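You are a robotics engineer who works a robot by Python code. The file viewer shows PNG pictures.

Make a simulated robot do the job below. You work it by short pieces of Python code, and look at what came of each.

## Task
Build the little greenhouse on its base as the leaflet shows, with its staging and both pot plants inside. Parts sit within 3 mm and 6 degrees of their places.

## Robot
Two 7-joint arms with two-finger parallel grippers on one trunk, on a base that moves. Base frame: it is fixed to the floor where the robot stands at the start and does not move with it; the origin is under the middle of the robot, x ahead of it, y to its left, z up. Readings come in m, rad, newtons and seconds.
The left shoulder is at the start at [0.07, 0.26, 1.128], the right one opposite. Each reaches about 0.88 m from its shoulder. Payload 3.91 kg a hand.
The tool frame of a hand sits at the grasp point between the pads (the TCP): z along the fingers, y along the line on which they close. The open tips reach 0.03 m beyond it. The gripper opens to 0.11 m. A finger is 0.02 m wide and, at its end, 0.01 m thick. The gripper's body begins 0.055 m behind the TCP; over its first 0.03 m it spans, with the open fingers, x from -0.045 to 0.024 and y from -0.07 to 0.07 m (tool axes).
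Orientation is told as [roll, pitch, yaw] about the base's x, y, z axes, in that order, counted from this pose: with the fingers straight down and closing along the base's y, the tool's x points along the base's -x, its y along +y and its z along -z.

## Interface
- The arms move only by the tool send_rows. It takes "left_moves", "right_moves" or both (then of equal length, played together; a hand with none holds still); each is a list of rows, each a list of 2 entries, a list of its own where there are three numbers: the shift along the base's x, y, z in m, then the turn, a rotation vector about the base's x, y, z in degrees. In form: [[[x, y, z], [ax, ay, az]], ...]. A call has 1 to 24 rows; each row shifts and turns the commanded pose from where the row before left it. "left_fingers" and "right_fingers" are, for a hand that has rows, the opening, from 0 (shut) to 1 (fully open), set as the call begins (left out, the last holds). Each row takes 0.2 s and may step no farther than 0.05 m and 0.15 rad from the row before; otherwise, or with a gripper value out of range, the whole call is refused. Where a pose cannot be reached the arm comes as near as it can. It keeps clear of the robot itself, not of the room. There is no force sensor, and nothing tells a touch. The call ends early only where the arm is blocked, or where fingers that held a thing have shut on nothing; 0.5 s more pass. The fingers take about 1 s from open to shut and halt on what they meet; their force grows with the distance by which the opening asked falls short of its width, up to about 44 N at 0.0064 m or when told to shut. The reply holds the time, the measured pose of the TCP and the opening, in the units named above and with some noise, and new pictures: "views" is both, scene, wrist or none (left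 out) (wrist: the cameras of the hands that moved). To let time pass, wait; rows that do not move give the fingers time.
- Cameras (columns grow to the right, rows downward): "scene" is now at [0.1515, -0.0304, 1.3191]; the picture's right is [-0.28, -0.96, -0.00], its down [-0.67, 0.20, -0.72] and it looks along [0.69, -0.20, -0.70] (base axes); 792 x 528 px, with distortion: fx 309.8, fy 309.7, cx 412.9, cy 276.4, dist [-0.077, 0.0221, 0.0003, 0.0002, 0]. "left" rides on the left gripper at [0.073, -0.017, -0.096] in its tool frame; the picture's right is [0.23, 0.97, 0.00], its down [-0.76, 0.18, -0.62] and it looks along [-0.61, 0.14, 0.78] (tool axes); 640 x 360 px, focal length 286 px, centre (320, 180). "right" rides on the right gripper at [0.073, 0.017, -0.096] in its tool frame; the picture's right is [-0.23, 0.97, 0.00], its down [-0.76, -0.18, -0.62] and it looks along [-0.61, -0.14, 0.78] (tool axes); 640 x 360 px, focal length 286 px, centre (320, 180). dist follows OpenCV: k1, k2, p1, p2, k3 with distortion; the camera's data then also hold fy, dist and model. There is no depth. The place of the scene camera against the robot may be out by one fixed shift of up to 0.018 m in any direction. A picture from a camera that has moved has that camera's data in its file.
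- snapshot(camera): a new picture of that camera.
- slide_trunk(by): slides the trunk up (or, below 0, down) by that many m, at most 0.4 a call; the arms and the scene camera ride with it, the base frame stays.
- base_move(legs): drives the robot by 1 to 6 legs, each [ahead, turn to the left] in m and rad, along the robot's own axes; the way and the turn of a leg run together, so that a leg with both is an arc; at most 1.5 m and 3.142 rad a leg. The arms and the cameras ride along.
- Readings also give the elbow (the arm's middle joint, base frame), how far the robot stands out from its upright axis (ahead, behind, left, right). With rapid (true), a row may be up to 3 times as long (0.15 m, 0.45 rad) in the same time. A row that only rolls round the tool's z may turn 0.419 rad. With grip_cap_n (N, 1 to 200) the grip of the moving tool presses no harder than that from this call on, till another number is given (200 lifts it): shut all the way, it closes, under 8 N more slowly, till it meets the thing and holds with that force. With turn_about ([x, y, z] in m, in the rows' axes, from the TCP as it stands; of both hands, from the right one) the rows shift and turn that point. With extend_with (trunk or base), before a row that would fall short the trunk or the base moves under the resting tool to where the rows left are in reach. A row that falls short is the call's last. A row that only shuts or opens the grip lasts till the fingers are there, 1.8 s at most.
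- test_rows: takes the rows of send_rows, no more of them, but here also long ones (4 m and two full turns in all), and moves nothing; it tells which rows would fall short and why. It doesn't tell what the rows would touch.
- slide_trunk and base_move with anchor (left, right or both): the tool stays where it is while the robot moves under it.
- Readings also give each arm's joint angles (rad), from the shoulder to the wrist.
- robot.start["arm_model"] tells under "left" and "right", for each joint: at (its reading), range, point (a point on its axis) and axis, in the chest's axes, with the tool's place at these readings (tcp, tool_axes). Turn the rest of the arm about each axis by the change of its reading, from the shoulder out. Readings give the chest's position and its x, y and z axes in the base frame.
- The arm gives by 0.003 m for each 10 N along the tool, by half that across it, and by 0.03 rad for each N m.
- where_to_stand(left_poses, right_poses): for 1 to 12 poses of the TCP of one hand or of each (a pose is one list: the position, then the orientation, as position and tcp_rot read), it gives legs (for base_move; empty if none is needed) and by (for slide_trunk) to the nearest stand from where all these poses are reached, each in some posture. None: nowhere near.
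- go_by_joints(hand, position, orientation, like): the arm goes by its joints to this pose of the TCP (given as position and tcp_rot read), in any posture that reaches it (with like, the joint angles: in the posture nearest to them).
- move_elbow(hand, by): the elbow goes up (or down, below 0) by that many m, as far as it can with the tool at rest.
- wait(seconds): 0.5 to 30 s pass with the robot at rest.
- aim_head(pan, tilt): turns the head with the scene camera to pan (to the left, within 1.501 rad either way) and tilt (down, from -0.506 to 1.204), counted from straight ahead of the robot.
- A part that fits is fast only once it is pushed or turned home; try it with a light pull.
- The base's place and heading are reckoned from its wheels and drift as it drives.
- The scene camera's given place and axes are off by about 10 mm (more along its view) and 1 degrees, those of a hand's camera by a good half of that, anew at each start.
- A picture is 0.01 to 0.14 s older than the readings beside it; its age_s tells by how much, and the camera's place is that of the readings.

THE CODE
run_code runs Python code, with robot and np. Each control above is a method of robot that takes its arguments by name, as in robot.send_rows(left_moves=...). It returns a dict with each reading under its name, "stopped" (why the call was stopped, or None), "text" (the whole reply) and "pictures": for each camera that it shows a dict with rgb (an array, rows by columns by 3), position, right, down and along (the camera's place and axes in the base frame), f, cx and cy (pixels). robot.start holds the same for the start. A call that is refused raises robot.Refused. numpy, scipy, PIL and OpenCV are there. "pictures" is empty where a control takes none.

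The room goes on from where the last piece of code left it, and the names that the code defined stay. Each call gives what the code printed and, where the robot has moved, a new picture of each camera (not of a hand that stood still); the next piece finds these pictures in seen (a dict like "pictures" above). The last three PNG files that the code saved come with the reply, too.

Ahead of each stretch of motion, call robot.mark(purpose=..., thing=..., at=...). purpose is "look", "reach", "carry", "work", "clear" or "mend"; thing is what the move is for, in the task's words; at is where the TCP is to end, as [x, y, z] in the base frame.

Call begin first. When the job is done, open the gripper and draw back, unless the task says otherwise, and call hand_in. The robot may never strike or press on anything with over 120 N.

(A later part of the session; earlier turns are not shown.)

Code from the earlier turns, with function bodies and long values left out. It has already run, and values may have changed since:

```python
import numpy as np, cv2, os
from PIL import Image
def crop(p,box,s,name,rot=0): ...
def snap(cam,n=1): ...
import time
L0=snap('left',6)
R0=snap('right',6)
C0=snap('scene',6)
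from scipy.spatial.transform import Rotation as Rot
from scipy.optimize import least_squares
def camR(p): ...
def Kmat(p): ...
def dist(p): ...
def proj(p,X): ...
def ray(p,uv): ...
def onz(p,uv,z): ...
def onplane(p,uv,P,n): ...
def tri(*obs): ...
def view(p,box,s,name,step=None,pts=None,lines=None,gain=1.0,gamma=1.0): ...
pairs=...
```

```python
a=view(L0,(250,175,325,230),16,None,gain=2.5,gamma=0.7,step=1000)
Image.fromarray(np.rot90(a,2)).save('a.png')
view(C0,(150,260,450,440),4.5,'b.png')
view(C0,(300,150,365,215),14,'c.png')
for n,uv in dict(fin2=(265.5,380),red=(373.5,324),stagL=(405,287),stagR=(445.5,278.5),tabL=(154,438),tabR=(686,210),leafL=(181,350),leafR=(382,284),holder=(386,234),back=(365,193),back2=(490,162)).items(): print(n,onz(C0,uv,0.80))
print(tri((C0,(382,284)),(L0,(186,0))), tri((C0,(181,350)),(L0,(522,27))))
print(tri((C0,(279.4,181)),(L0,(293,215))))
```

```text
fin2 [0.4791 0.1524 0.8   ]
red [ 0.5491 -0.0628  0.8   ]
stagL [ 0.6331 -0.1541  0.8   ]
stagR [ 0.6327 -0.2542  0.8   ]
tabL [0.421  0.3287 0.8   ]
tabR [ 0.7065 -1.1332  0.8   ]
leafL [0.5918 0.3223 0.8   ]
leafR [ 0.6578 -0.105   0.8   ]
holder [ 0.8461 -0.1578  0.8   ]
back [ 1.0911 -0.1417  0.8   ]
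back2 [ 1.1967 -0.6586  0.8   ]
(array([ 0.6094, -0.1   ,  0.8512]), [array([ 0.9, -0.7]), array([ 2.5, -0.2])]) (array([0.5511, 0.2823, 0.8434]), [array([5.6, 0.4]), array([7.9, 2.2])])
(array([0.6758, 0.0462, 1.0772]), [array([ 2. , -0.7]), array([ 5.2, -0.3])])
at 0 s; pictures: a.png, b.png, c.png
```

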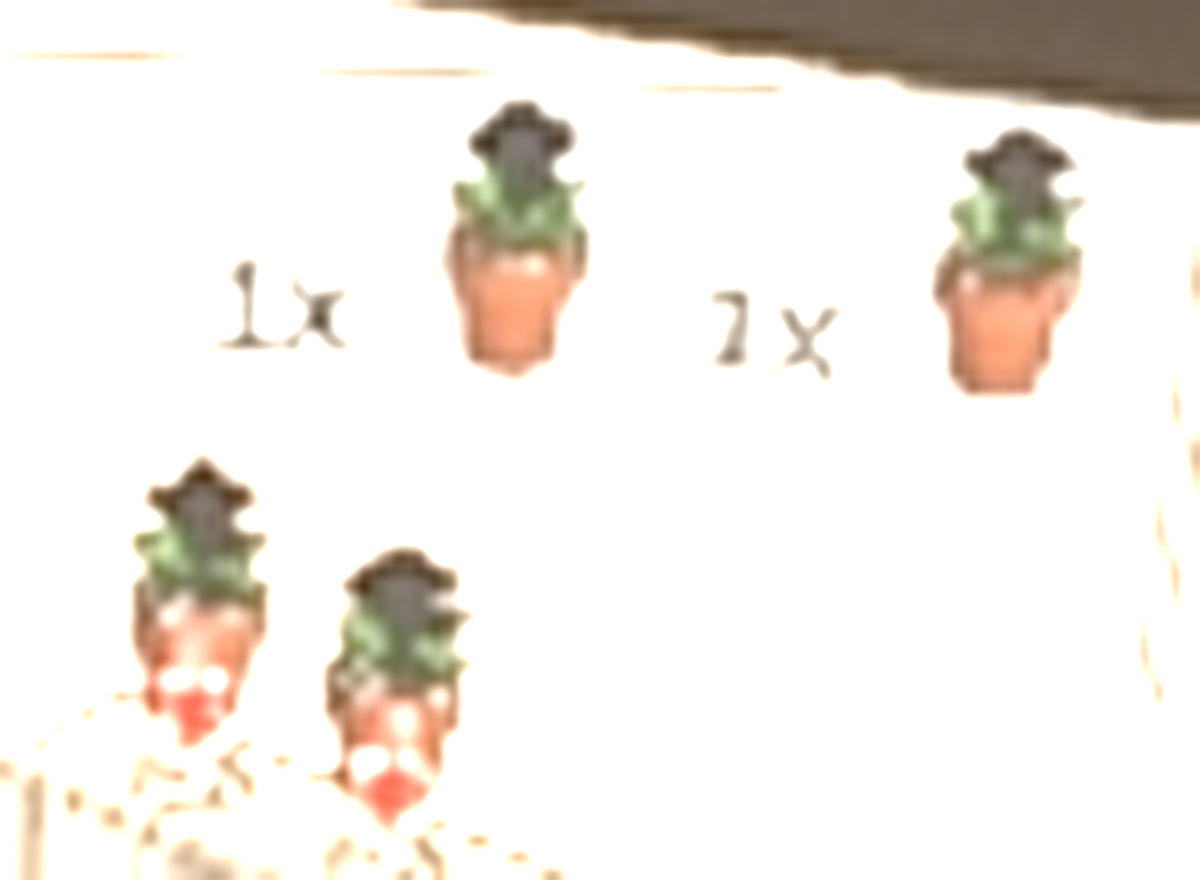

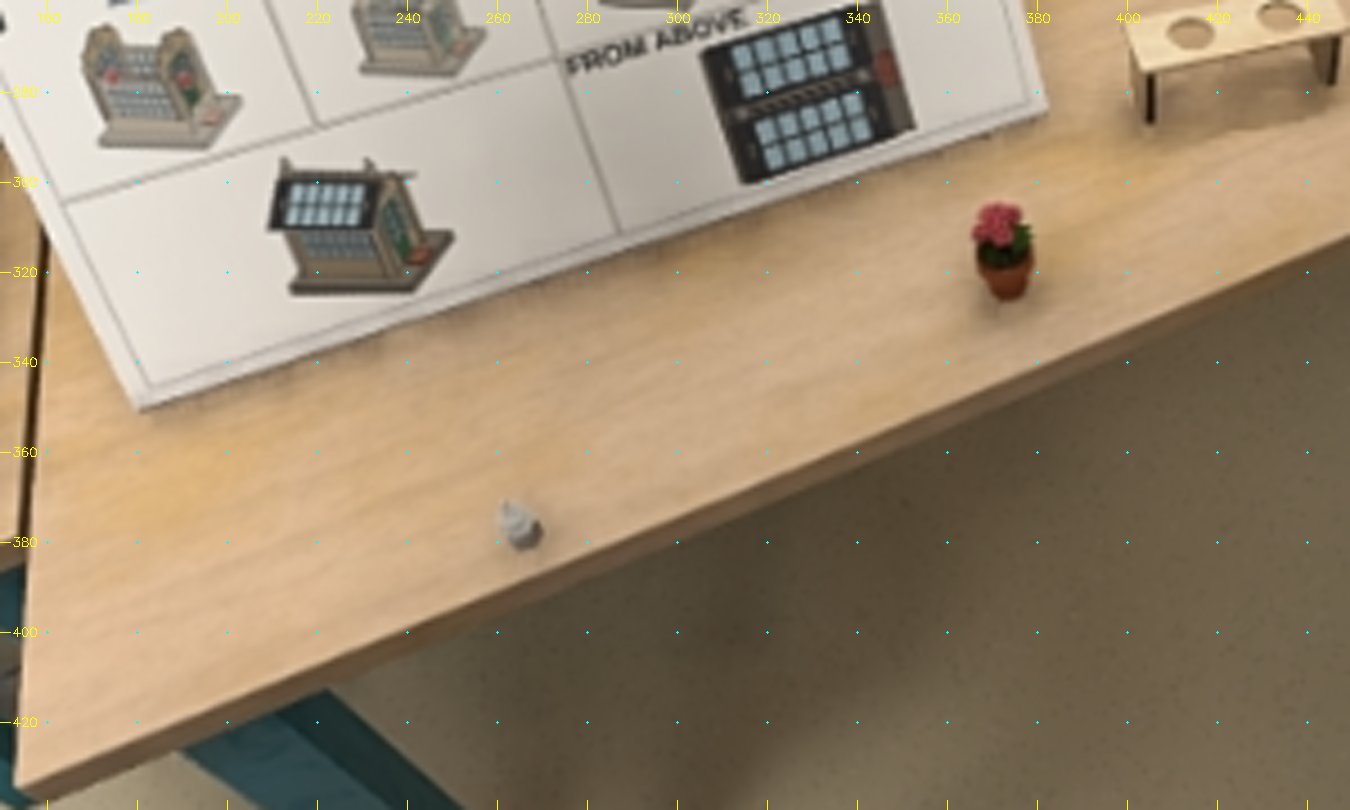

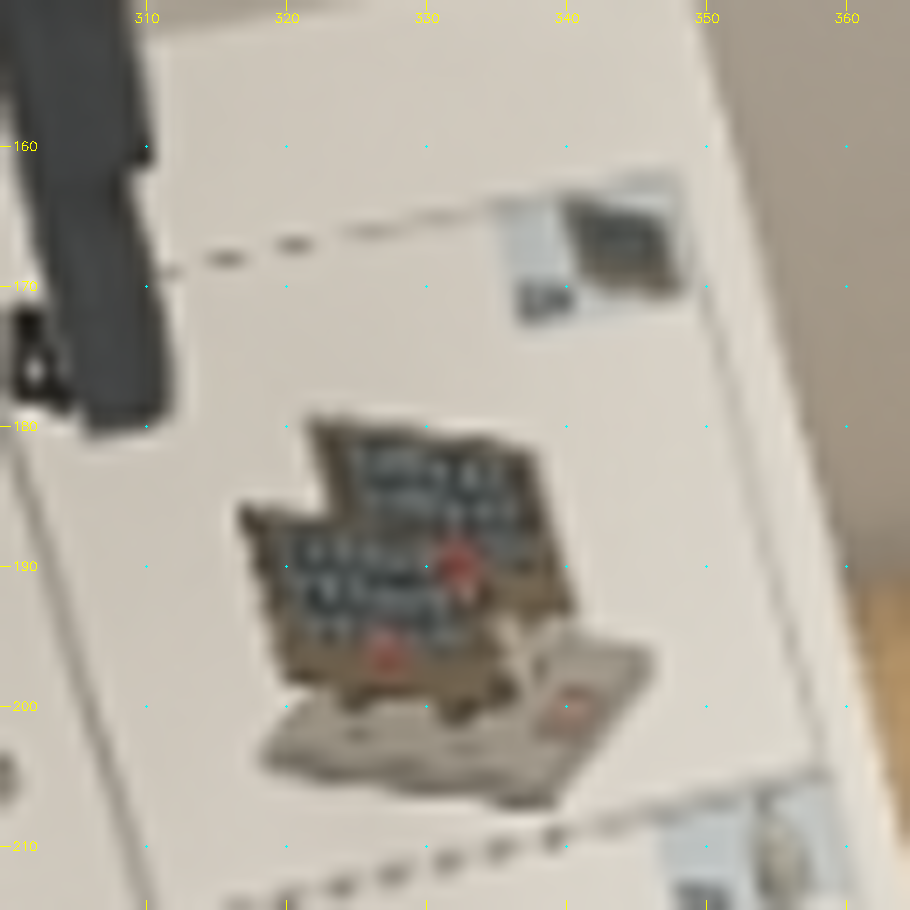

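```python
AM=robot.start['arm_model']
def rodr(a,t):
    K=np.array([[0,-a[2],a[1]],[a[2],0,-a[0]],[-a[1],a[0],0]]); return np.eye(3)+np.sin(t)*K+(1-np.cos(t))*K@K
ARM={h:dict(at=np.array(m['at']),rng=np.array(m['range']),pt=np.array(m['point']),ax=np.array(m['axis'])/np.linalg.norm(m['axis'],axis=1,keepdims=True),tcp=np.array(m['tcp']),R=np.array(m['tool_axes']).T) for h,m in AM.items()}
def fk(h,q):
    m=ARM[h]; R=np.eye(3); t=np.zeros(3); P=[];A=[]
    for i in range(7):
        P.append(R@m['pt'][i]+t); A.append(R@m['ax'][i])
        Ri=rodr(m['ax'][i],q[i]-m['at'][i]); ti=m['pt'][i]-Ri@m['pt'][i]
        t=R@ti+t; R=R@Ri
    return R@m['tcp']+t, R@m['R'], np.array(P), np.array(A)
def rv(R): return cv2.Rodrigues(np.ascontiguousarray(R))[0].ravel()
def ik(h,p,R,q0,it=80,center=0.15):
    m=ARM[h]; q=np.array(q0,float); lo,hi=m['rng'].T; mid=(lo+hi)/2; half=(hi-lo)/2
    for k in range(it):
        x,Rx,P,A=fk(h,q); e=np.r_[p-x,0.3*rv(R@Rx.T)]
        J=np.r_[np.cross(A,x-P).T,0.3*A.T]
        Ji=J.T@np.linalg.inv(J@J.T+2e-4*np.eye(6))
        g=-((q-mid)/half)**7*center*(k<it-8)
        dq=Ji@e+(np.eye(7)-Ji@J)@g
        n=np.abs(dq).max()
        if n>0.4: dq*=0.4/n
        q=np.clip(q+dq,lo,hi)
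        if n<1e-4: break
    x,Rx,P,A=fk(h,q)
    return q,np.linalg.norm(np.r_[p-x,0.3*rv(R@Rx.T)]),min((q-lo).min(),(hi-q).min())
RD=np.diag([-1.,1,-1])
def Rz(d): return rodr([0,0,1],np.radians(d))
def Ry(d): return rodr([0,1,0],np.radians(d))
def Rx(d): return rodr([1,0,0],np.radians(d))
def eul2R(e): return Rot.from_euler('xyz',e).as_matrix()@RD
def R2eul(R): return Rot.from_matrix(R@RD).as_euler('xyz')
for q4 in (0.035,0.2,0.4,0.7,1.0,1.5,2,2.5):
    q=ARM['right']['at'].copy(); q[3]=q4; o=[]
    for q5 in (-1.4,-0.7,0,0.7,1.4):
        q[4]=q5; x,R,P,A=fk('right',q); o.append(np.linalg.norm(P[5]-P[1]))
    print(q4,np.array(o))
print(fk('right',np.zeros(7)));print(fk('left',np.zeros(7)))
for i in range(4):
    p=robot.snapshot(camera='right')['pictures']['right']; print(p['position'],p['along'],p['right'])
```

```text
0.035 [0.6293 0.6726 0.689  0.6726 0.6293]
0.2 [0.6315 0.6745 0.6908 0.6745 0.6315]
0.4 [0.6288 0.6708 0.6867 0.6708 0.6287]
0.7 [0.6136 0.653  0.668  0.653  0.6136]
1.0 [0.5856 0.6209 0.6344 0.6209 0.5856]
1.5 [0.5125 0.538  0.5477 0.5379 0.5125]
2 [0.4121 0.4234 0.4278 0.4234 0.4121]
2.5 [0.2951 0.2868 0.2834 0.2868 0.2951]
(array([ 0.07  , -0.2603, -0.8779]), array([[-1.    ,  0.0002,  0.0003],
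       [ 0.0002,  1.    , -0.0003],
       [-0.0003, -0.0003, -1.    ]]), array([[ 0.0698, -0.1875,  0.0001],
       [ 0.0698, -0.2599,  0.0001],
       [ 0.0698, -0.26  , -0.1135],
       [ 0.1009, -0.26  , -0.3783],
       [ 0.0699, -0.2601, -0.6104],
       [ 0.07  , -0.2602, -0.6879],
       [ 0.07  , -0.2602, -0.7429]]), array([[ 0.    , -1.    ,  0.0002],
       [-1.    ,  0.    , -0.0002],
       [ 0.0003, -0.0002, -1.    ],
       [-0.0001, -1.    ,  0.0003],
       [-1.    ,  0.    , -0.0003],
       [-0.    , -1.    ,  0.0003],
       [ 0.0003, -0.0003, -1.    ]]))
(array([ 0.0699,  0.2602, -0.8781]), array([[-1.    ,  0.    ,  0.0002],
       [ 0.    ,  1.    , -0.0001],
       [-0.0002, -0.0001, -1.    ]]), array([[ 0.0698,  0.188 ,  0.    ],
       [ 0.0698,  0.2604, -0.    ],
       [ 0.0699,  0.2604, -0.1136],
       [ 0.1009,  0.2603, -0.3784],
       [ 0.0699,  0.2603, -0.6105],
       [ 0.0699,  0.2603, -0.6881],
       [ 0.0699,  0.2602, -0.7431]]), array([[ 0.    , -1.    ,  0.0002],
       [ 1.    ,  0.    ,  0.0001],
       [-0.0001,  0.0002,  1.    ],
       [-0.    , -1.    ,  0.0002],
       [ 1.    ,  0.    ,  0.0001],
       [-0.    , -1.    ,  0.0002],
       [-0.0002,  0.0001,  1.    ]]))
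[ 0.3568 -0.4471  1.1831] [ 0.6065 -0.1404 -0.7825] [0.2279 0.9737 0.0019]
[ 0.3568 -0.4471  1.1831] [ 0.6065 -0.1404 -0.7825] [0.2279 0.9737 0.0019]
[ 0.3568 -0.4471  1.1831] [ 0.6065 -0.1404 -0.7825] [0.2279 0.9737 0.0019]
[ 0.3568 -0.4471  1.1831] [ 0.6065 -0.1404 -0.7825] [0.2279 0.9737 0.0019]
at 0 s; pictures: none, as the robot has not moved
```

```python
TH=11.05
def W(u,v,z): return Rz(TH)@np.array([u,v,z])
rng_=np.random.default_rng(0)
def best_ik(h,p,R,n=6,seeds=()):
    lo,hi=ARM[h]['rng'].T; best=None
    for s in list(seeds)+[ARM[h]['at']]+[lo+(hi-lo)*(0.15+0.7*rng_.random(7)) for _ in range(n)]:
        q,e,mg=ik(h,p,R,s,it=50)
        sc=mg if e<1e-3 else -e
        if best is None or sc>best[0]: best=(sc,q)
    return best
poses={'stag+':(0.604,-0.326,0.87,79),'stag-':(0.604,-0.326,0.87,-101),'far+':(0.95,-0.53,0.93,93),'far-':(0.95,-0.53,0.93,-87),'farhi+':(0.95,-0.53,1.06,93),'gabL':(0.9,-0.46,1.04,3),
'rackR':(0.59,-0.77,0.98,0),'rackRhi':(0.59,-0.77,1.12,0),'rackL':(0.59,-0.57,0.85,0),'purple':(0.528,-0.485,0.85,45)}
for st in [(0.25,-0.40,0,1.128),(0.30,-0.40,0,1.128),(0.30,-0.45,0,1.2),(0.30,-0.45,0,1.3),(0.28,-0.3,-20,1.2),(0.25,-0.45,20,1.2)]:
    o=[]
    for k,(u,v,z,ps) in poses.items():
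        p=Rz(-st[2])@(np.array([u,v,z])-[st[0],st[1],st[3]]); R=Rz(ps-st[2])@RD
        sc,q=best_ik('right',p,R,4); o.append('%s %.2f'%(k,sc))
    print(st,o)
```

```text
(0.25, -0.4, 0, 1.128) ['stag+ 0.14', 'stag- 0.15', 'far+ 0.10', 'far- -0.02', 'farhi+ -0.11', 'gabL -0.07', 'rackR 0.03', 'rackRhi 0.20', 'rackL -0.10', 'purple -0.01']
(0.3, -0.4, 0, 1.128) ['stag+ 0.10', 'stag- 0.09', 'far+ 0.22', 'far- -0.09', 'farhi+ -0.01', 'gabL 0.15', 'rackR -0.06', 'rackRhi 0.07', 'rackL -0.15', 'purple -0.10']
(0.3, -0.45, 0, 1.2) ['stag+ -0.01', 'stag- -0.12', 'far+ 0.22', 'far- 0.30', 'farhi+ 0.23', 'gabL 0.14', 'rackR -0.09', 'rackRhi -0.05', 'rackL -0.16', 'purple 0.11']
(0.3, -0.45, 0, 1.3) ['stag+ -0.01', 'stag- -0.01', 'far+ 0.23', 'far- 0.26', 'farhi+ -0.11', 'gabL 0.14', 'rackR -0.03', 'rackRhi -0.09', 'rackL 0.28', 'purple -0.02']
(0.28, -0.3, -20, 1.2) ['stag+ 0.06', 'stag- -0.13', 'far+ -0.01', 'far- -0.01', 'farhi+ -0.19', 'gabL -0.04', 'rackR 0.14', 'rackRhi 0.13', 'rackL -0.01', 'purple 0.15']
(0.25, -0.45, 20, 1.2) ['stag+ -0.31', 'stag- 0.32', 'far+ 0.23', 'far- 0.24', 'farhi+ 0.19', 'gabL -0.01', 'rackR -0.13', 'rackRhi -0.08', 'rackL -0.07', 'purple -0.15']
at 0 s; pictures: none, as the robot has not moved
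```

```python
view(C0,(0,0,792,528),1.9,'a.png',gamma=0.7)
def T_(X): return np.array(X)@Rz(TH)
for n,uv,z in [('legLfoot',(297,494),0),('legRfoot',(577,342),0),('bin',(690,445),0.3),('binfoot',(640,480),0),('basefront',(410,511),0.3),('basefront',(410,511),0.2),('wallfoot',(600,360),0),('wallfoot2',(650,410),0),('wallfoot3',(535,295),0)]: print(n,onz(C0,uv,z),T_(onz(C0,uv,z)))
```

```text
legLfoot [0.482  0.3114 0.    ] [0.5327 0.2132 0.    ]
legRfoot [ 0.7495 -1.0817  0.    ] [ 0.5283 -1.2053  0.    ]
bin [ 0.1769 -0.947   0.3   ] [-0.0079 -0.9634  0.3   ]
binfoot [ 0.1503 -0.9229  0.    ] [-0.0294 -0.9346  0.    ]
basefront [ 0.282  -0.0606  0.3   ] [ 0.2652 -0.1136  0.3   ]
basefront [ 0.2948 -0.0636  0.2   ] [ 0.2772 -0.1189  0.2   ]
wallfoot [ 0.6259 -1.1258  0.    ] [ 0.3985 -1.2248  0.    ]
wallfoot2 [ 0.3501 -1.1713  0.    ] [ 0.1191 -1.2167  0.    ]
wallfoot3 [ 1.0979 -1.0506  0.    ] [ 0.8762 -1.2415  0.    ]
at 0 s; pictures: a.png
```

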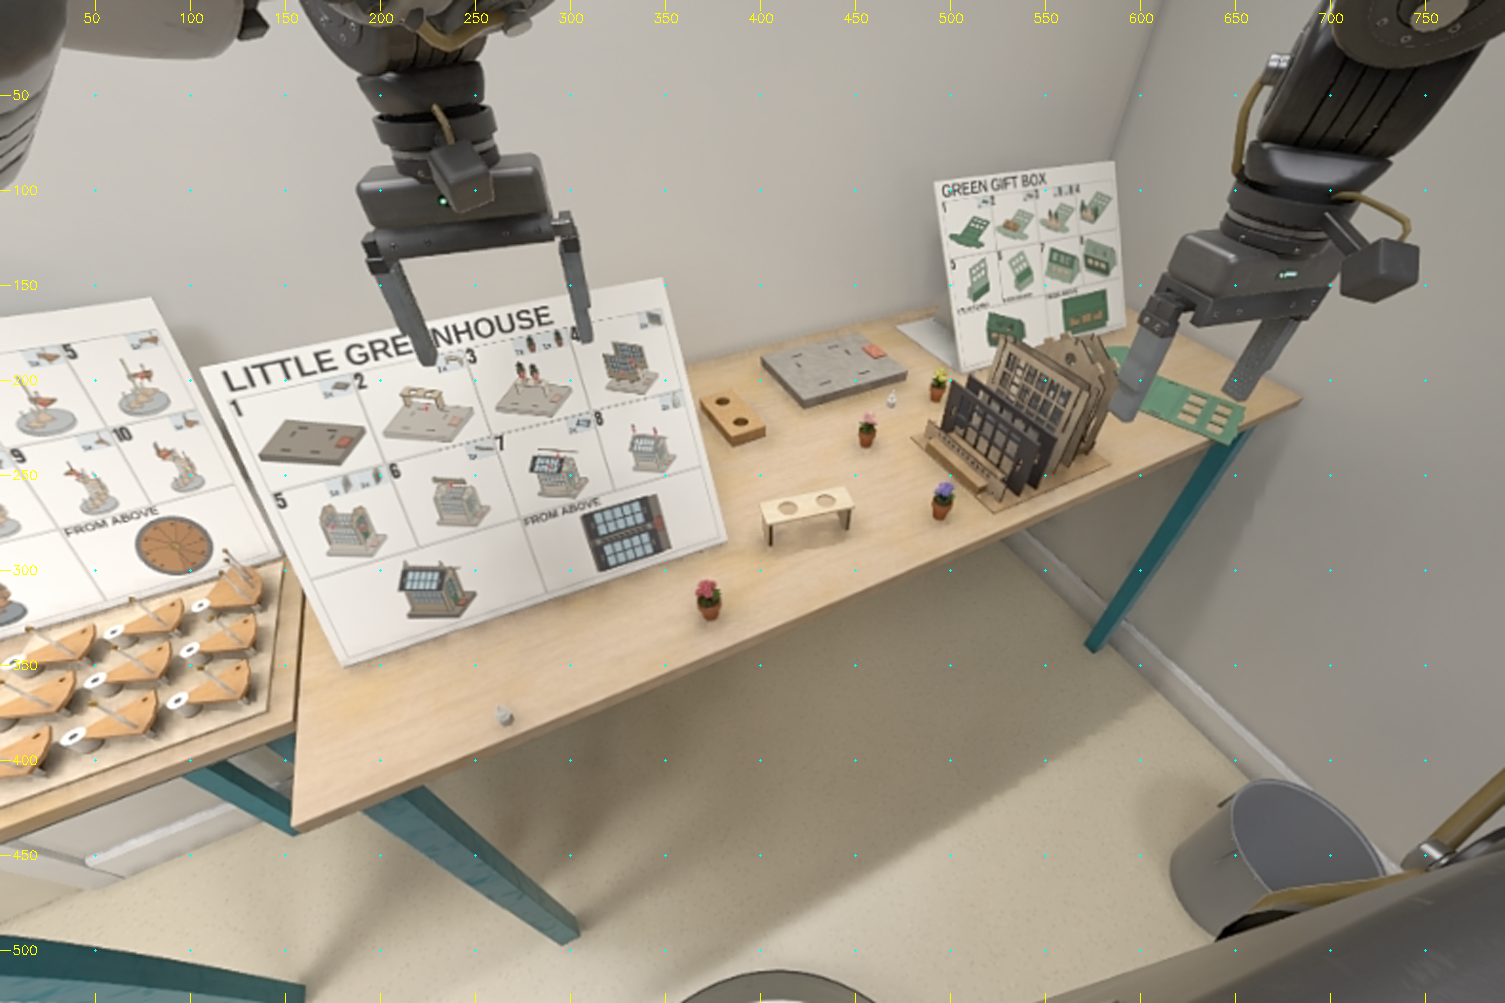

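```python
def rx(t): c,s=np.cos(t),np.sin(t); return np.array([[1,0,0],[0,c,-s],[0,s,c]])
def ry(t): c,s=np.cos(t),np.sin(t); return np.array([[c,0,s],[0,1,0],[-s,0,c]])
def rz(t): c,s=np.cos(t),np.sin(t); return np.array([[c,-s,0],[s,c,0],[0,0,1]])
wrap=lambda a:(a+np.pi)%(2*np.pi)-np.pi
def ik_all(h,p,R,n=41):
    sg=-1 if h=='right' else 1; S=np.array([0.0698,0.26*sg,0]); Wv=p-0.19*R[:,2]-S; D=np.linalg.norm(Wv); w=Wv/D
    E=np.array([0.031,0,-0.3783]); lo,hi=ARM[h]['rng'].T; out=[]
    for q5 in np.linspace(-1.45,1.45,n):
        R5=rx(sg*q5); F=np.array([-0.031,0,-0.2321])+R5@[0,0,-0.0776]
        k=(D*D-E@E-F@F)/2; a=E[0]*F[0]+E[2]*F[2]; b=-E[0]*F[2]+E[2]*F[0]; r=np.hypot(a,b)
        if abs(k)>r: continue
        q4=np.arctan2(b,a)+np.arccos(k/r); R4=ry(-q4); W0=E+R4@F; w0=W0/np.linalg.norm(W0)
        c=np.cross(w0,w); Ra=rodr(c/np.linalg.norm(c),np.arctan2(np.linalg.norm(c),w0@w))
        y=Ra@R4@R5@[0,1,0]; z=R[:,2]; yp=(y@w)*w; A=(y-yp)@z; B=np.cross(w,y)@z; C=-yp@z; r=np.hypot(A,B)
        if abs(C)>r: continue
        for s in (1,-1):
            Rs=rodr(w,np.arctan2(B,A)+s*np.arccos(C/r))@Ra
            M=(Rs@R4@R5).T@R@RD; q6=-np.arctan2(M[0,2],M[2,2]); q7=sg*np.arctan2(M[1,0],M[1,1])
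            b0=np.arcsin(np.clip(-Rs[1,2],-1,1)); a0=np.arctan2(Rs[0,2],Rs[2,2]); c0=np.arctan2(Rs[1,0],Rs[1,1])
            for a_,b_,c_ in ((a0,b0,c0),(a0+np.pi,np.pi-b0,c0+np.pi)):
                q=np.array([wrap(-a_),wrap(sg*b_),wrap(sg*c_),q4,q5,q6,q7]); mg=min((q-lo).min(),(hi-q).min())
                if mg>0: out.append((mg,q,S+Rs@E))
    return sorted(out,key=lambda t:-t[0])
o=ik_all('right',ARM['right']['tcp'],RD); print(len(o),o[0],fk('right',o[0][1])[:2])
for st in [(0.22,-0.35,0,1.128),(0.25,-0.35,0,1.128),(0.25,-0.35,0,1.25),(0.25,-0.40,0,1.128),(0.30,-0.40,0,1.128),(0.30,-0.45,0,1.2),(0.30,-0.45,0,1.3),(0.30,-0.4,0,1.3),(0.28,-0.3,-20,1.2),(0.28,-0.3,0,1.25),(0.22,-0.40,20,1.2)]:
    o=[]
    for k,(u,v,z,ps) in poses.items():
        p=Rz(-st[2])@(np.array([u,v,z])-[st[0],st[1],st[3]]); R=Rz(ps-st[2])@RD
        s=ik_all('right',p,R); o.append('%s %.2f'%(k,s[0][0] if s else -1))
    print(st,o)
```

```text
27 (np.float64(0.22911263126629233), array([ 2.6591, -0.0096,  2.3331,  1.9417,  0.5075,  0.7919,  2.7729]), array([ 0.2644, -0.2788,  0.3254])) (array([ 0.4302, -0.4637, -0.0391]), array([[-1.    ,  0.    ,  0.0003],
       [ 0.    ,  1.    , -0.0001],
       [-0.0003, -0.0001, -1.    ]]))
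(0.22, -0.35, 0, 1.128) ['stag+ 0.30', 'stag- 0.30', 'far+ 0.21', 'far- 0.21', 'farhi+ 0.04', 'gabL -1.00', 'rackR 0.21', 'rackRhi 0.20', 'rackL 0.09', 'purple 0.01']
(0.25, -0.35, 0, 1.128) ['stag+ 0.27', 'stag- 0.27', 'far+ 0.07', 'far- 0.07', 'farhi+ -1.00', 'gabL 0.18', 'rackR 0.12', 'rackRhi 0.22', 'rackL 0.01', 'purple -1.00']
(0.25, -0.35, 0, 1.25) ['stag+ 0.24', 'stag- 0.24', 'far+ 0.34', 'far- 0.34', 'farhi+ 0.06', 'gabL 0.31', 'rackR 0.15', 'rackRhi 0.13', 'rackL -1.00', 'purple 0.05']
(0.25, -0.4, 0, 1.128) ['stag+ 0.16', 'stag- 0.16', 'far+ -1.00', 'far- -1.00', 'farhi+ -1.00', 'gabL 0.11', 'rackR 0.05', 'rackRhi 0.22', 'rackL 0.05', 'purple -1.00']
(0.3, -0.4, 0, 1.128) ['stag+ 0.12', 'stag- 0.12', 'far+ 0.31', 'far- 0.31', 'farhi+ 0.16', 'gabL 0.27', 'rackR -1.00', 'rackRhi 0.08', 'rackL -1.00', 'purple -1.00']
(0.3, -0.45, 0, 1.2) ['stag+ 0.00', 'stag- 0.00', 'far+ 0.31', 'far- 0.31', 'farhi+ 0.23', 'gabL 0.23', 'rackR -1.00', 'rackRhi -1.00', 'rackL 0.08', 'purple 0.11']
(0.3, -0.45, 0, 1.3) ['stag+ 0.02', 'stag- 0.02', 'far+ 0.27', 'far- 0.27', 'farhi+ 0.31', 'gabL 0.23', 'rackR -1.00', 'rackRhi -1.00', 'rackL 0.31', 'purple -1.00']
(0.3, -0.4, 0, 1.3) ['stag+ 0.11', 'stag- 0.11', 'far+ 0.38', 'far- 0.38', 'farhi+ 0.31', 'gabL 0.24', 'rackR -1.00', 'rackRhi -1.00', 'rackL 0.20', 'purple -1.00']
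(0.28, -0.3, -20, 1.2) ['stag+ 0.09', 'stag- 0.09', 'far+ -1.00', 'far- -1.00', 'farhi+ -1.00', 'gabL -1.00', 'rackR 0.31', 'rackRhi 0.23', 'rackL -1.00', 'purple 0.15']
(0.28, -0.3, 0, 1.25) ['stag+ 0.31', 'stag- 0.31', 'far+ 0.32', 'far- 0.32', 'farhi+ 0.23', 'gabL 0.33', 'rackR 0.16', 'rackRhi 0.15', 'rackL -1.00', 'purple 0.01']
(0.22, -0.4, 20, 1.2) ['stag+ 0.43', 'stag- 0.43', 'far+ 0.31', 'far- 0.31', 'farhi+ 0.28', 'gabL 0.24', 'rackR -1.00', 'rackRhi 0.02', 'rackL -1.00', 'purple -1.00']
at 0 s; pictures: none, as the robot has not moved
```

```python
t=time.time()
xs=np.arange(0.2,0.78,0.05); ys=np.arange(0.2,-0.66,-0.05)
for z in (-0.05,-0.2,-0.3,-0.4,-0.5):
    print('z',z,'  y:',' '.join('%7.2f'%y for y in ys))
    for x in xs[::-1]:
        row=[]
        for y in ys:
            s=ik_all('right',np.array([x,y,z]),RD@rz(np.pi/2*0)*1,n=25) if False else None
            best={}
            for ps in (60,-60):
                for mg,q,e in ik_all('right',np.array([x,y,z]),Rz(ps)@RD,n=21):
                    k=('A' if q[1]>np.pi/2 else 'B') if q[5]>0 else ('C' if q[1]<np.pi/2 else 'D')
                    best[k]=max(best.get(k,0),mg)
            row.append('%7s'%''.join('%s%d'%(k,min(9,int(v*10))) for k,v in sorted(best.items())))
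        print('x %.2f     '%x,' '.join(row))
print(time.time()-t)
```

```text
60   -0.65
x 0.75                                                                   C2      C2      C2      C2      C2                                                
x 0.70                                           C0      C1      C0      B0      B1      B1      B1      B0      C0      C0      C1                        
x 0.65                                           B0      B2      B3      B3      B3      B2      B2      B2      B3      B2      B2              C2        
x 0.60                                   B0      B2      B3      B3      B3      B3      B3      B3      B2    A0B3    A0B3    A0B3    A0B3    A0B2    A0C0
x 0.55                           B0      B1      B3      B4      B3      B3      B3      B3      B3    A0B2    A1B2    A1B3    A1B4    A1B4    A1B3    A1B3
x 0.50                           B1      B2      B3      B4      B4      B4      B3      B3    A0B3    A1B2    A2B2    A2B3    A2B4    A3B4    A3B4    A2B4
x 0.45                           B1      B2      B3      B4      B4      B4      B3    A0B3    A1B3    A2B2    A2B2    A3B3    A3B4    A3B4    A4B4    A4B4
x 0.40                   B0      B1      B2      B3      B4      B3      B2      B1    A0B1    A1B1    A2B2    A2B2    A3B3    A4B4    A4B5    A4B5    A4B5
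x 0.35                           B1      B2      B3      B2      B1      B0      B0              B0    A0B0    A1B1    A1B1    A3B3    A4B4    A4B5    A4B5
x 0.30                           B0      B1      B2      B1      B0                                                    A0B0    A1B1    A3B3    A4B4    A4B6
x 0.25                           B0      B1      B1                                                                            A0B0    A2B2    A3B3    A4B5
x 0.20                                   B0      B0                                                                                    A1B1    A2B2    A4B4
z -0.3   y:    0.20    0.15    0.10    0.05    0.00   -0.05   -0.10   -0.15   -0.20   -0.25   -0.30   -0.35   -0.40   -0.45   -0.50   -0.55   -0.60   -0.65
x 0.75                                                                                   C2      C2                                                        
x 0.70                                           C0      C1      C2    B0C2    B1C2    B2C1    B1C1    B0C3      C3      C3      C3                        
x 0.65                                   C0    B0C0    B2C0      B3      B3      B3      B3      B3      B3      B3    B3C0    B2C1      C2      C3        
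x 0.60                                 B0C0      B2      B3      B3      B3      B3      B3      B3      B3      B3      B3      B3      B3    B2C1      C3
x 0.55                           B0      B1      B3      B4      B4      B3    B3C0    B3C0    B3C0      B3    A0B3    A0B3    A0B4    A0B3    A0B3    B3C0
x 0.50                           B0      B2      B3    B4C0    B4C0    B4C0    B3C0    B3C0    B3C0  A0B3C0  A0B3C0  A1B3C0    A1B4    A1B4    A1B4    A0B4
x 0.45                           B1      B2    B3C0    B4C0    B4C0    B4C1    B3C3    B3C3  A0B2C3  A0B3C1  A1B3C1  A2B3C0  A2B4C0  A2B4C0    A2B4    A2B4
x 0.40                           B1    B2C0    B3C0    B4C1    B3C3      C3      C2      C2    C2D0    C2D1 A1B0C2D2 A3B3C2D0  A3B4C1  A4B4C0  A4B4C0    A4B4
x 0.35                         B0C0    B1C0    B2C3      C3      C2      C1      C0      C0    C0D0    C1D1    C1D1    C2D2 A3B3C3D3 A5B4C1D1  A5B4C0  A5B4C0
x 0.30                         B0C0    B0C1      C2      C1      C0                                            C0D0    C1D1    C2D2 A3B3C3D3 A5B5C1D1 A5B5C0D0
x 0.25                                   C0      C1      C0                                                            C0D0    C1D1    C2D2 A4B4C3D3 A5B5C0D0
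x 0.20                                           C0                                                                            C0D0    C1D1 A3B3C3D3 A5B5C1D1
z -0.4   y:    0.20    0.15    0.10    0.05    0.00   -0.05   -0.10   -0.15   -0.20   -0.25   -0.30   -0.35   -0.40   -0.45   -0.50   -0.55   -0.60   -0.65
x 0.75                                                                                                                                                     
x 0.70                                                           C2      C3      C3      C4      C4      C4      C4                                        
x 0.65                                           C1    B1C2    B2C2    B3C2    B3C2    B3C1    B3C1    B3C2    B3C3    B3C4    B0C4      C4                
x 0.60                                   C0    B1C1    B3C1    B3C1    B4C1    B4C1    B4C1    B4C1    B4C1    B4C1    B3C1    B3C1    B3C3    B0C4        
x 0.55                                 B1C0    B2C1    B3C1    B4C1    B4C3    B4C3    B4C3    B4C3    B4C3    B4C3    B4C1    B4C1    B4C1    B3C2    B2C4
x 0.50                         B0C0    B1C1    B3C1    B4C3    B2C4    B2C4    B1C4    B0C4    B0C4    B2C4    B2C4    B4C3    B4C3    B4C1    B4C1    B4C1
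x 0.45                         B0C1    B1C2    B2C3    B1C4      C4      C4      C4      C4      C3      C3      C3    B1C3    B3C4    B4C3    B4C1    B4C1
x 0.40                   C0    B0C1    B1C2    B0C3      C4      C4      C3      C3      C3      C3      C3      C3      C3    A0C4  A0B3C4  A0B4C3  A0B4C1
x 0.35                           C0      C1      C2      C3      C3      C3      C2      C2      C2      C2      C3    C3D0    C4D0  A1C4D1  A1B3C4  A1B4C3
x 0.30                           C0      C1      C2      C3      C2      C1      C1      C0      C1      C1      C2    C3D0    C3D1    C4D3 A3B1C4D4 A5B3C4D4
x 0.25                                   C0      C1      C2      C1      C0                              C0      C0    C1D0    C3D2    C3D4    C4D5 A7B3C4D5
x 0.20                                           C0      C0      C0                                                    C0D1    C2D2    C3D3    C4D5 A6B2C4D6
z -0.5   y:    0.20    0.15    0.10    0.05    0.00   -0.05   -0.10   -0.15   -0.20   -0.25   -0.30   -0.35   -0.40   -0.45   -0.50   -0.55   -0.60   -0.65
x 0.75                                                                                                                                                     
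x 0.70                                                                                                                                                     
x 0.65                                                   C1      C2    B0C3    B2C4    B2C4    B2C5    B2C5    B0C5      C4                                
x 0.60                                           C1    B1C2    B3C3    B4C3    B4C4    B4C4    B4C4    B4C4    B4C4    B4C5    B3C5      C5                
x 0.55                                   C1    B1C2    B3C3    B3C4    B3C4    B3C4    B3C4    B4C4    B4C4    B4C4    B4C3    B4C4    B4C5    B2C5        
x 0.50                           C0    B1C1    B2C3    B3C4    B1C4    B0C4      C4      C4      C4    B0C4    B2C4    B2C4    B5C4    B5C3    B5C4    B4C5
x 0.45                         B0C0    B1C2    B1C3      C4      C4      C4      C4      C4      C4      C4      C4      C5    B0C5    B5C4    B5C4    B5C4
x 0.40                   C0      C1    B0C2      C3      C4      C4      C4      C4      C4      C4      C4      C4      C5      C5    B0C5    B3C5    B5C4
x 0.35                   C0      C1      C1      C3      C3      C3      C4      C4      C4      C4      C4      C5      C5      C5      C5    B0C5    B5C4
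x 0.30                   C0      C1      C1      C2      C3      C3      C3      C3      C3      C3      C4      C4      C5      C5      C5      C6    B7C5
x 0.25           C0      C1      C1      C1      C1      C3      C3      C3      C2      C2      C2    C3D0      C3      C4      C5      C6      C7      C7
x 0.20           C0      C1      C1      C1      C1      C1      C2      C1      C2    C1D0    C1D0      C2      C2      C3    C4D0      C5      C4      C3
7.173351526260376
at 0 s; pictures: none, as the robot has not moved
```

```python
def rect(p,O,a,b,ra,rb,res=0.0002,grid=0.01,gain=1,gamma=1,polys=None):
    A=np.arange(ra[0],ra[1],res); B=np.arange(rb[1],rb[0],-res); aa,bb=np.meshgrid(A,B)
    X=np.array(O)+aa.reshape(-1,1)*np.array(a)+bb.reshape(-1,1)*np.array(b); uv=proj(p,X).astype(np.float32).reshape(len(B),len(A),2)
    c=cv2.remap(p['rgb'].astype(np.float32),uv[...,0],uv[...,1],cv2.INTER_CUBIC)
    c=np.ascontiguousarray((255*np.clip(c*gain/255,0,1)**gamma).astype(np.uint8))
    T=lambda x,y:(int(round((x-ra[0])/res)),int(round((rb[1]-y)/res)))
    if grid:
        gx=np.arange(np.ceil(ra[0]/grid),ra[1]/grid)*grid; gy=np.arange(np.ceil(rb[0]/grid),rb[1]/grid)*grid
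        for x in gx:
            cv2.putText(c,'%d'%round(x*1000),(T(x,0)[0]-10,12),0,0.38,(255,255,0),1)
            for y in gy: cv2.circle(c,T(x,y),1,(0,255,255),-1)
        for y in gy: cv2.putText(c,'%d'%round(y*1000),(2,T(0,y)[1]+4),0,0.38,(255,255,0),1)
    for pl in polys or []:
        for s,e in zip(pl[:-1],pl[1:]): cv2.line(c,T(*s),T(*e),(255,0,255),1,cv2.LINE_AA)
    return c
def save(c,n): Image.fromarray(c).save(n)
EZ=np.array([0,0,1.])
n0=onz(R0,(350.2,135.5),0.802); n1=onz(R0,(225.5,182),0.802); n2=onz(R0,(384.3,213.5),0.802)
print(n0,n1,n2); ua=(n2-n0)/np.linalg.norm(n2-n0); print(ua,np.degrees(np.arctan2(ua[1],ua[0])),np.degrees(np.arctan2((n1-n0)[0],-(n1-n0)[1])))
ims=[]
for uv,h in (((342.3,145.6),0.045),((323.2,151),0.095),((287.3,171.3),0.135)):
    O=onz(R0,uv,0.803); print(O)
    ims.append(rect(R0,O,ua,EZ,(-0.01,0.2),(-0.005,h),0.00025,gamma=0.6))
save(np.vstack(ims),'a.png')
# leaflet from-above picture by homography
src=np.float32([[303.5,58.3],[305.7,16.8],[244.3,10.8],[240.5,53.3]]); dst=np.float32([[100,100],[100,700],[900,700],[900,100]])
save(np.clip(cv2.warpPerspective(L0['rgb'],cv2.getPerspectiveTransform(src,dst),(1100,800),flags=cv2.INTER_CUBIC)*1.5,0,255).astype(np.uint8),'b.png')
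```

```text
[ 0.5788 -0.4513  0.802 ] [ 0.6194 -0.6738  0.802 ] [ 0.7582 -0.4163  0.802 ]
[0.9814 0.1918 0.    ] 11.059349749612066 10.340046443118172
[ 0.593  -0.4661  0.803 ]
[ 0.5959 -0.4972  0.803 ]
[ 0.6211 -0.5639  0.803 ]
at 0 s; pictures: a.png, b.png
```

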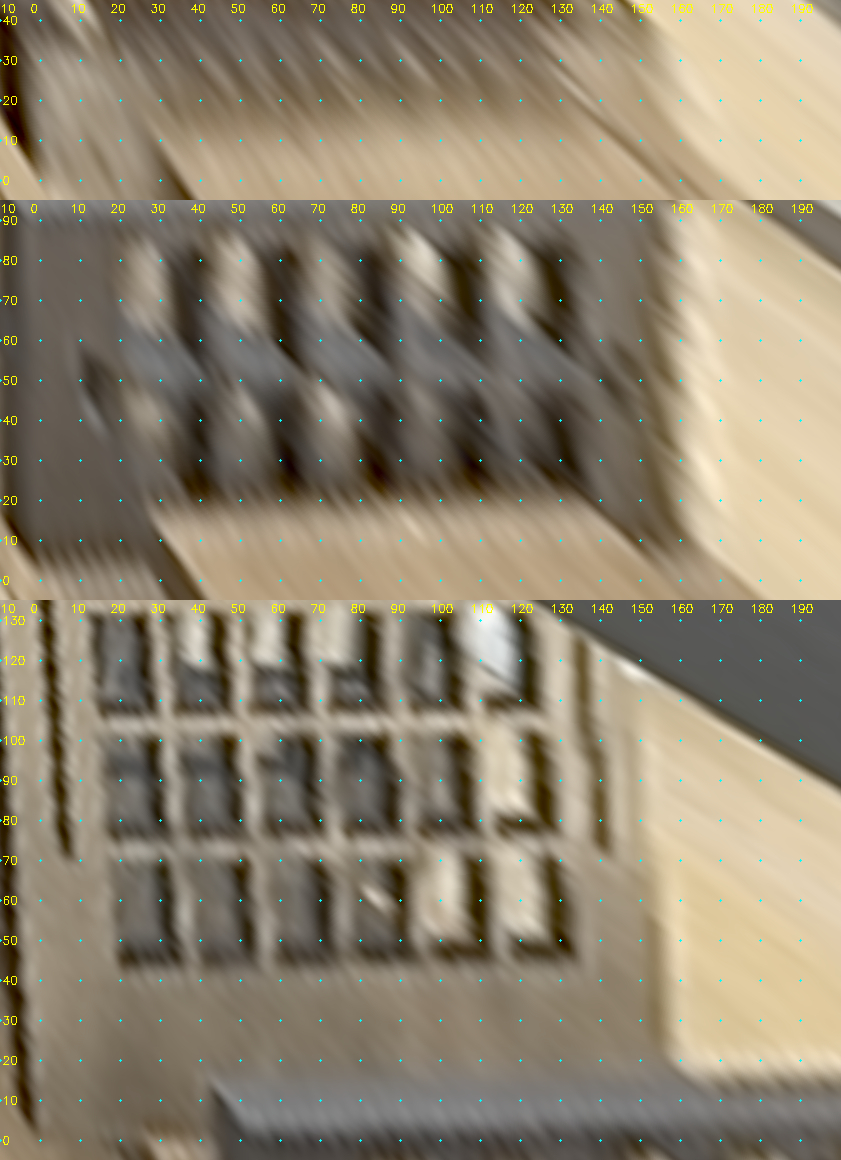

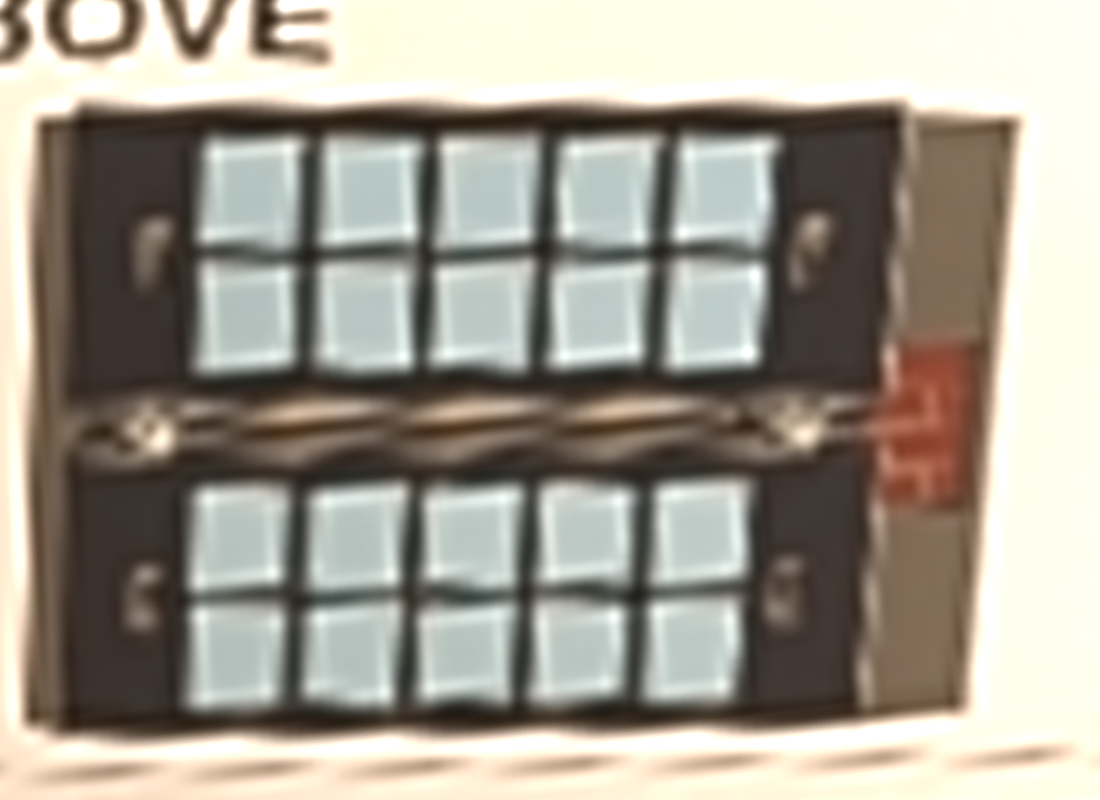

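```python
def ortho(M):
    u,s,vt=np.linalg.svd(M); return u@vt
def nomcam(h):
    sg=1 if h=='right' else -1
    t=np.array([0.073,0.017*sg,-0.096]); al=np.array([-0.607,-0.1404*sg,0.7822]); al/=np.linalg.norm(al)
    r=np.cross(al,[0,0,1.]); r/=np.linalg.norm(r); d=np.cross(al,r)
    return t,np.array([r,d,al]).T
NOM={h:nomcam(h) for h in('left','right')}
print(NOM)
def mkcam(p,t,R):
    q=dict(p); q['position']=np.array(t); q['right'],q['down'],q['along']=R.T; return q
def fingerlines(op):
    return [np.array([[0.01,s*op/2,-0.04],[0.01,s*op/2,0.03],[-0.01,s*op/2,0.03],[-0.01,s*op/2,-0.04]]) for s in(1,-1)]
for h,p,n in(('right',R0,'a.png'),('left',L0,'b.png')):
    pc=mkcam(p,*NOM[h]); view(pc,(0,60,640,330),2.5,n,lines=[proj(pc,l) for l in fingerlines(0.11)],gamma=0.6)
s=ik_all('right',np.array([0.62,-0.25,1.0-1.128]),Rz(90)@RD)
for x in s[:40:3]: print(x)
```

```text
{'left': (array([ 0.073, -0.017, -0.096]), array([[ 0.2254, -0.7621, -0.607 ],
       [ 0.9743,  0.1763,  0.1404],
       [-0.    , -0.623 ,  0.7822]])), 'right': (array([ 0.073,  0.017, -0.096]), array([[-0.2254, -0.7621, -0.607 ],
       [ 0.9743, -0.1763, -0.1404],
       [ 0.    , -0.623 ,  0.7822]]))}
(np.float64(0.25035822848097355), array([ 2.133 ,  0.299 , -2.3153,  1.3205, -1.16  ,  0.6522,  0.9544]), array([ 0.3925, -0.3496,  0.1785]))
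(np.float64(0.1610800000000001), array([ 2.0745,  0.3285, -2.1742,  1.2765, -1.305 ,  0.5754,  0.8796]), array([ 0.3991, -0.3579,  0.1614]))
(np.float64(0.0885800000000001), array([ 2.0414,  0.3416, -2.0963,  1.2518, -1.3775,  0.529 ,  0.8439]), array([ 0.4026, -0.3614,  0.1518]))
(np.float64(0.06621196036026644), array([ 2.2042,  0.2485, -2.4994,  1.3741, -0.9425,  0.7365,  1.0716]), array([ 0.3837, -0.335 ,  0.1997]))
(np.float64(0.04111883744159345), array([ 2.0808, -0.3603,  2.1929,  1.2765,  1.305 ,  0.5754,  2.2984]), array([ 0.3953, -0.1502,  0.1614]))
(np.float64(0.015479215799346469), array([ 2.0116, -0.386 ,  2.0292,  1.2251,  1.45  ,  0.4765,  2.3679]), array([ 0.4021, -0.1433,  0.1416]))
at 0 s; pictures: a.png, b.png
```

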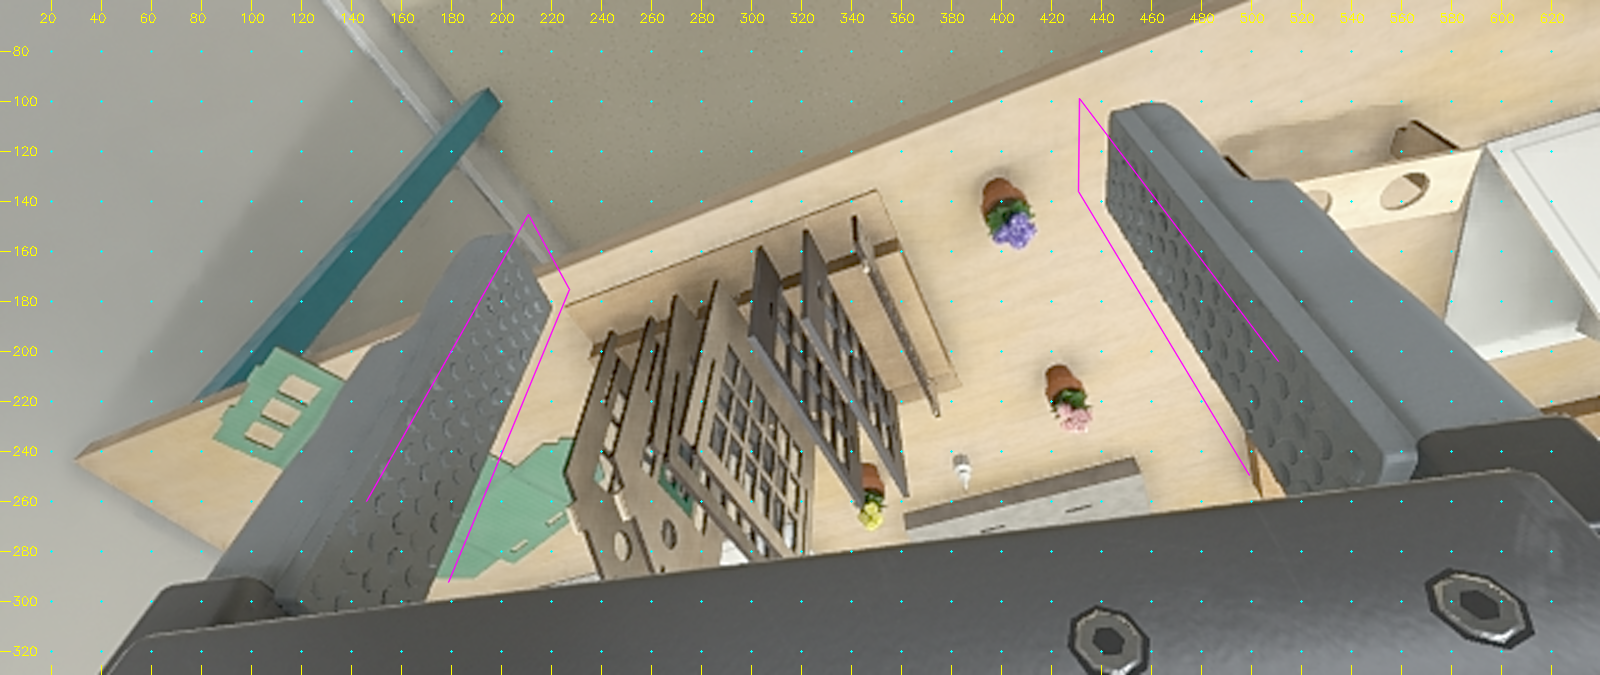

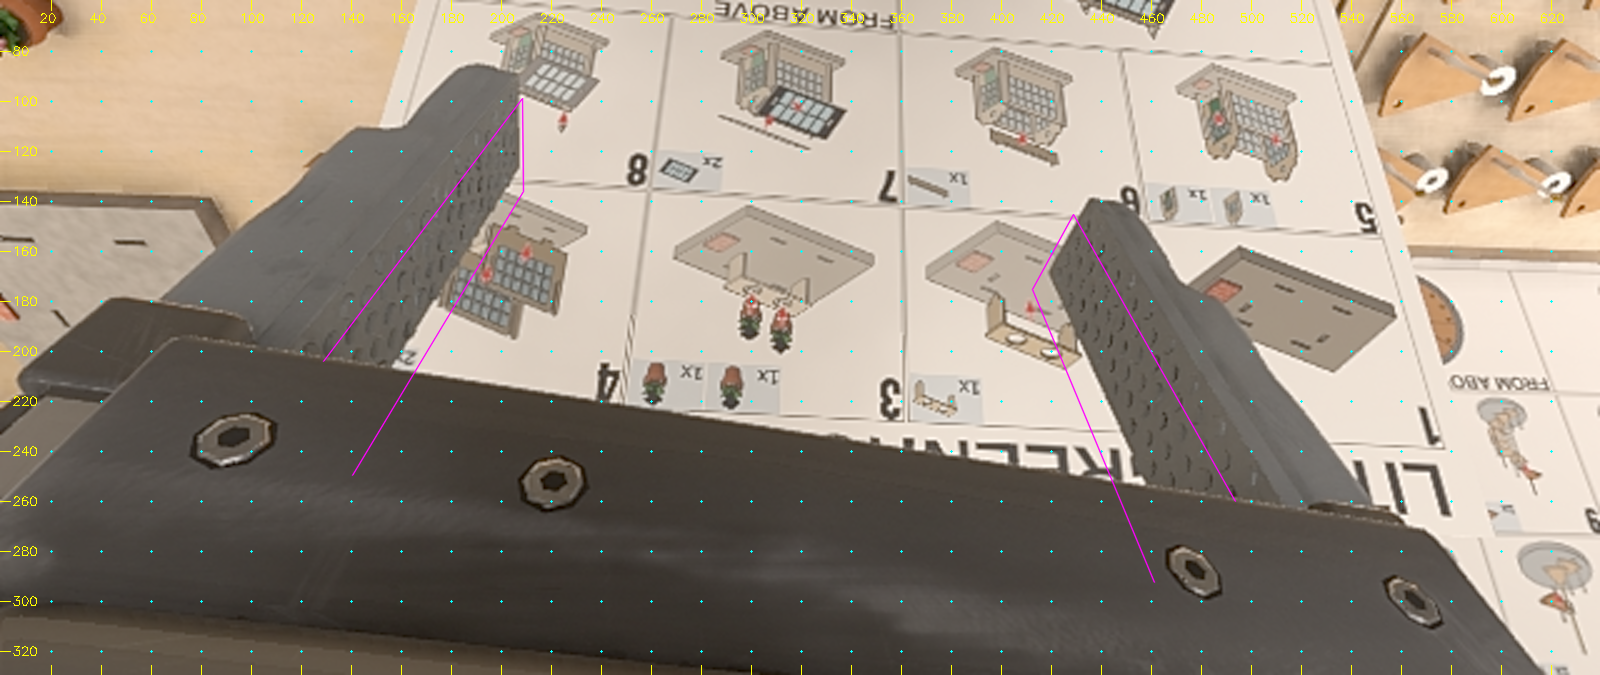

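```python
def f_(x):
    O=np.r_[x[:2],0.803]; a=Rz(x[2])@[0,-1,0]; b=Rz(x[2])@[np.cos(x[3]),0,np.sin(x[3])]
    return np.array([O,O+a*x[4],O+a*x[4]+b*x[5],O+b*x[5]])
for uv,x0 in (([(181,350),(382,284),(349,146.5),(105.5,193)],[0.6,0.3,11,1.1,0.43,0.33]),([(505.5,195.5),(593,172),(586,85),(491.5,95.5)],[1,-0.6,11,1.1,0.33,0.33])):
    s=least_squares(lambda x:(proj(C0,f_(x))-uv).ravel(),x0); print(s.x,s.cost); print(f_(s.x),T_(f_(s.x)))
print(robot.test_rows(right_moves=[[[0.09,0.135,0],[0,0,100]],[[0.12,0.10,-0.1],[0,0,-10]],[[0,0.02,-0.12],[0,0,0]]])['text'])
print(robot.test_rows(left_moves=[[[-0.16,0.03,0.13],[0,0,0]]])['text'])
for x in ik_all('right',np.array([0.52,-0.33,1.08-1.128]),Rz(100)@RD)[:40:2]: print(x)
```

```text
[0.5906 0.3207 8.3368 1.0837 0.4304 0.3079] 0.7872155751795359
[[ 0.5906  0.3207  0.803 ]
 [ 0.653  -0.1052  0.803 ]
 [ 0.7956 -0.0843  1.0751]
 [ 0.7332  0.3416  1.0751]] [[ 0.6411  0.2016  0.803 ]
 [ 0.6208 -0.2284  0.803 ]
 [ 0.7647 -0.2352  1.0751]
 [ 0.7851  0.1947  1.0751]]
[ 0.9402 -0.5856  9.6348  1.0539  0.4238  0.3085] 0.23305609040137096
[[ 0.9402 -0.5856  0.803 ]
 [ 1.0112 -1.0034  0.803 ]
 [ 1.1615 -0.9779  1.0712]
 [ 1.0905 -0.5601  1.0712]] [[ 0.8106 -0.7549  0.803 ]
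 [ 0.8001 -1.1786  0.803 ]
 [ 0.9525 -1.1824  1.0712]
 [ 0.963  -0.7587  1.0712]]
right hand would fall short: row 2, 3 (row 2: joint 2, 5 at its end (1 is at the shoulder); short by 0.152 m and 0.157 rad; another posture of the arm reaches the last pose; with extend_with the robot looks for a place from which the rows are in reach)
every row is in reach
(np.float64(0.19649759862814964), array([ 2.4577,  0.5604, -2.3691,  1.7171, -1.2325,  0.6758,  0.7976]), array([ 0.2967, -0.4427,  0.2433]))
(np.float64(0.14763178791249887), array([ 2.4968, -0.2514,  2.418 ,  1.7639,  0.87  ,  0.7734,  1.5663]), array([ 0.3117, -0.1858,  0.283 ]))
(np.float64(0.1265729008272034), array([ 2.4895,  0.5354, -2.4391,  1.7279, -1.16  ,  0.6993,  0.82  ]), array([ 0.2923, -0.4358,  0.2524]))
(np.float64(0.09305855327374912), array([ 2.521 , -0.2281,  2.4726,  1.7711,  0.7975,  0.7875,  1.5405]), array([ 0.3064, -0.1932,  0.2892]))
(np.float64(0.08637827485998756), array([ 2.4121, -0.3151,  2.2433,  1.738 ,  1.0875,  0.7207,  1.6406]), array([ 0.3289, -0.1658,  0.2609]))
(np.float64(0.06006847150768779), array([ 2.5182,  0.5094, -2.5056,  1.738 , -1.0875,  0.7207,  0.8434]), array([ 0.2881, -0.4284,  0.2609]))
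(np.float64(0.04002522370280781), array([ 2.5433, -0.204 ,  2.5256,  1.7777,  0.725 ,  0.8   ,  1.5142]), array([ 0.3014, -0.2009,  0.2949]))
(np.float64(0.03017510723487815), array([-0.7576,  2.5355,  0.9239,  1.6932, -1.3775,  0.6216,  0.7564]), array([ 0.3067, -0.4552,  0.2233]))
(np.float64(0.016080000000000094), array([ 2.3419,  0.6263, -2.1356,  1.6801, -1.45  ,  0.5908,  0.738 ]), array([ 0.3122, -0.4605,  0.2124]))
(np.float64(0.009354441482519571), array([ 2.2281, -0.3921,  1.9045,  1.6801,  1.45  ,  0.5908,  1.746 ]), array([ 0.3616, -0.1425,  0.2124]))
at 0 s; pictures: scene
```

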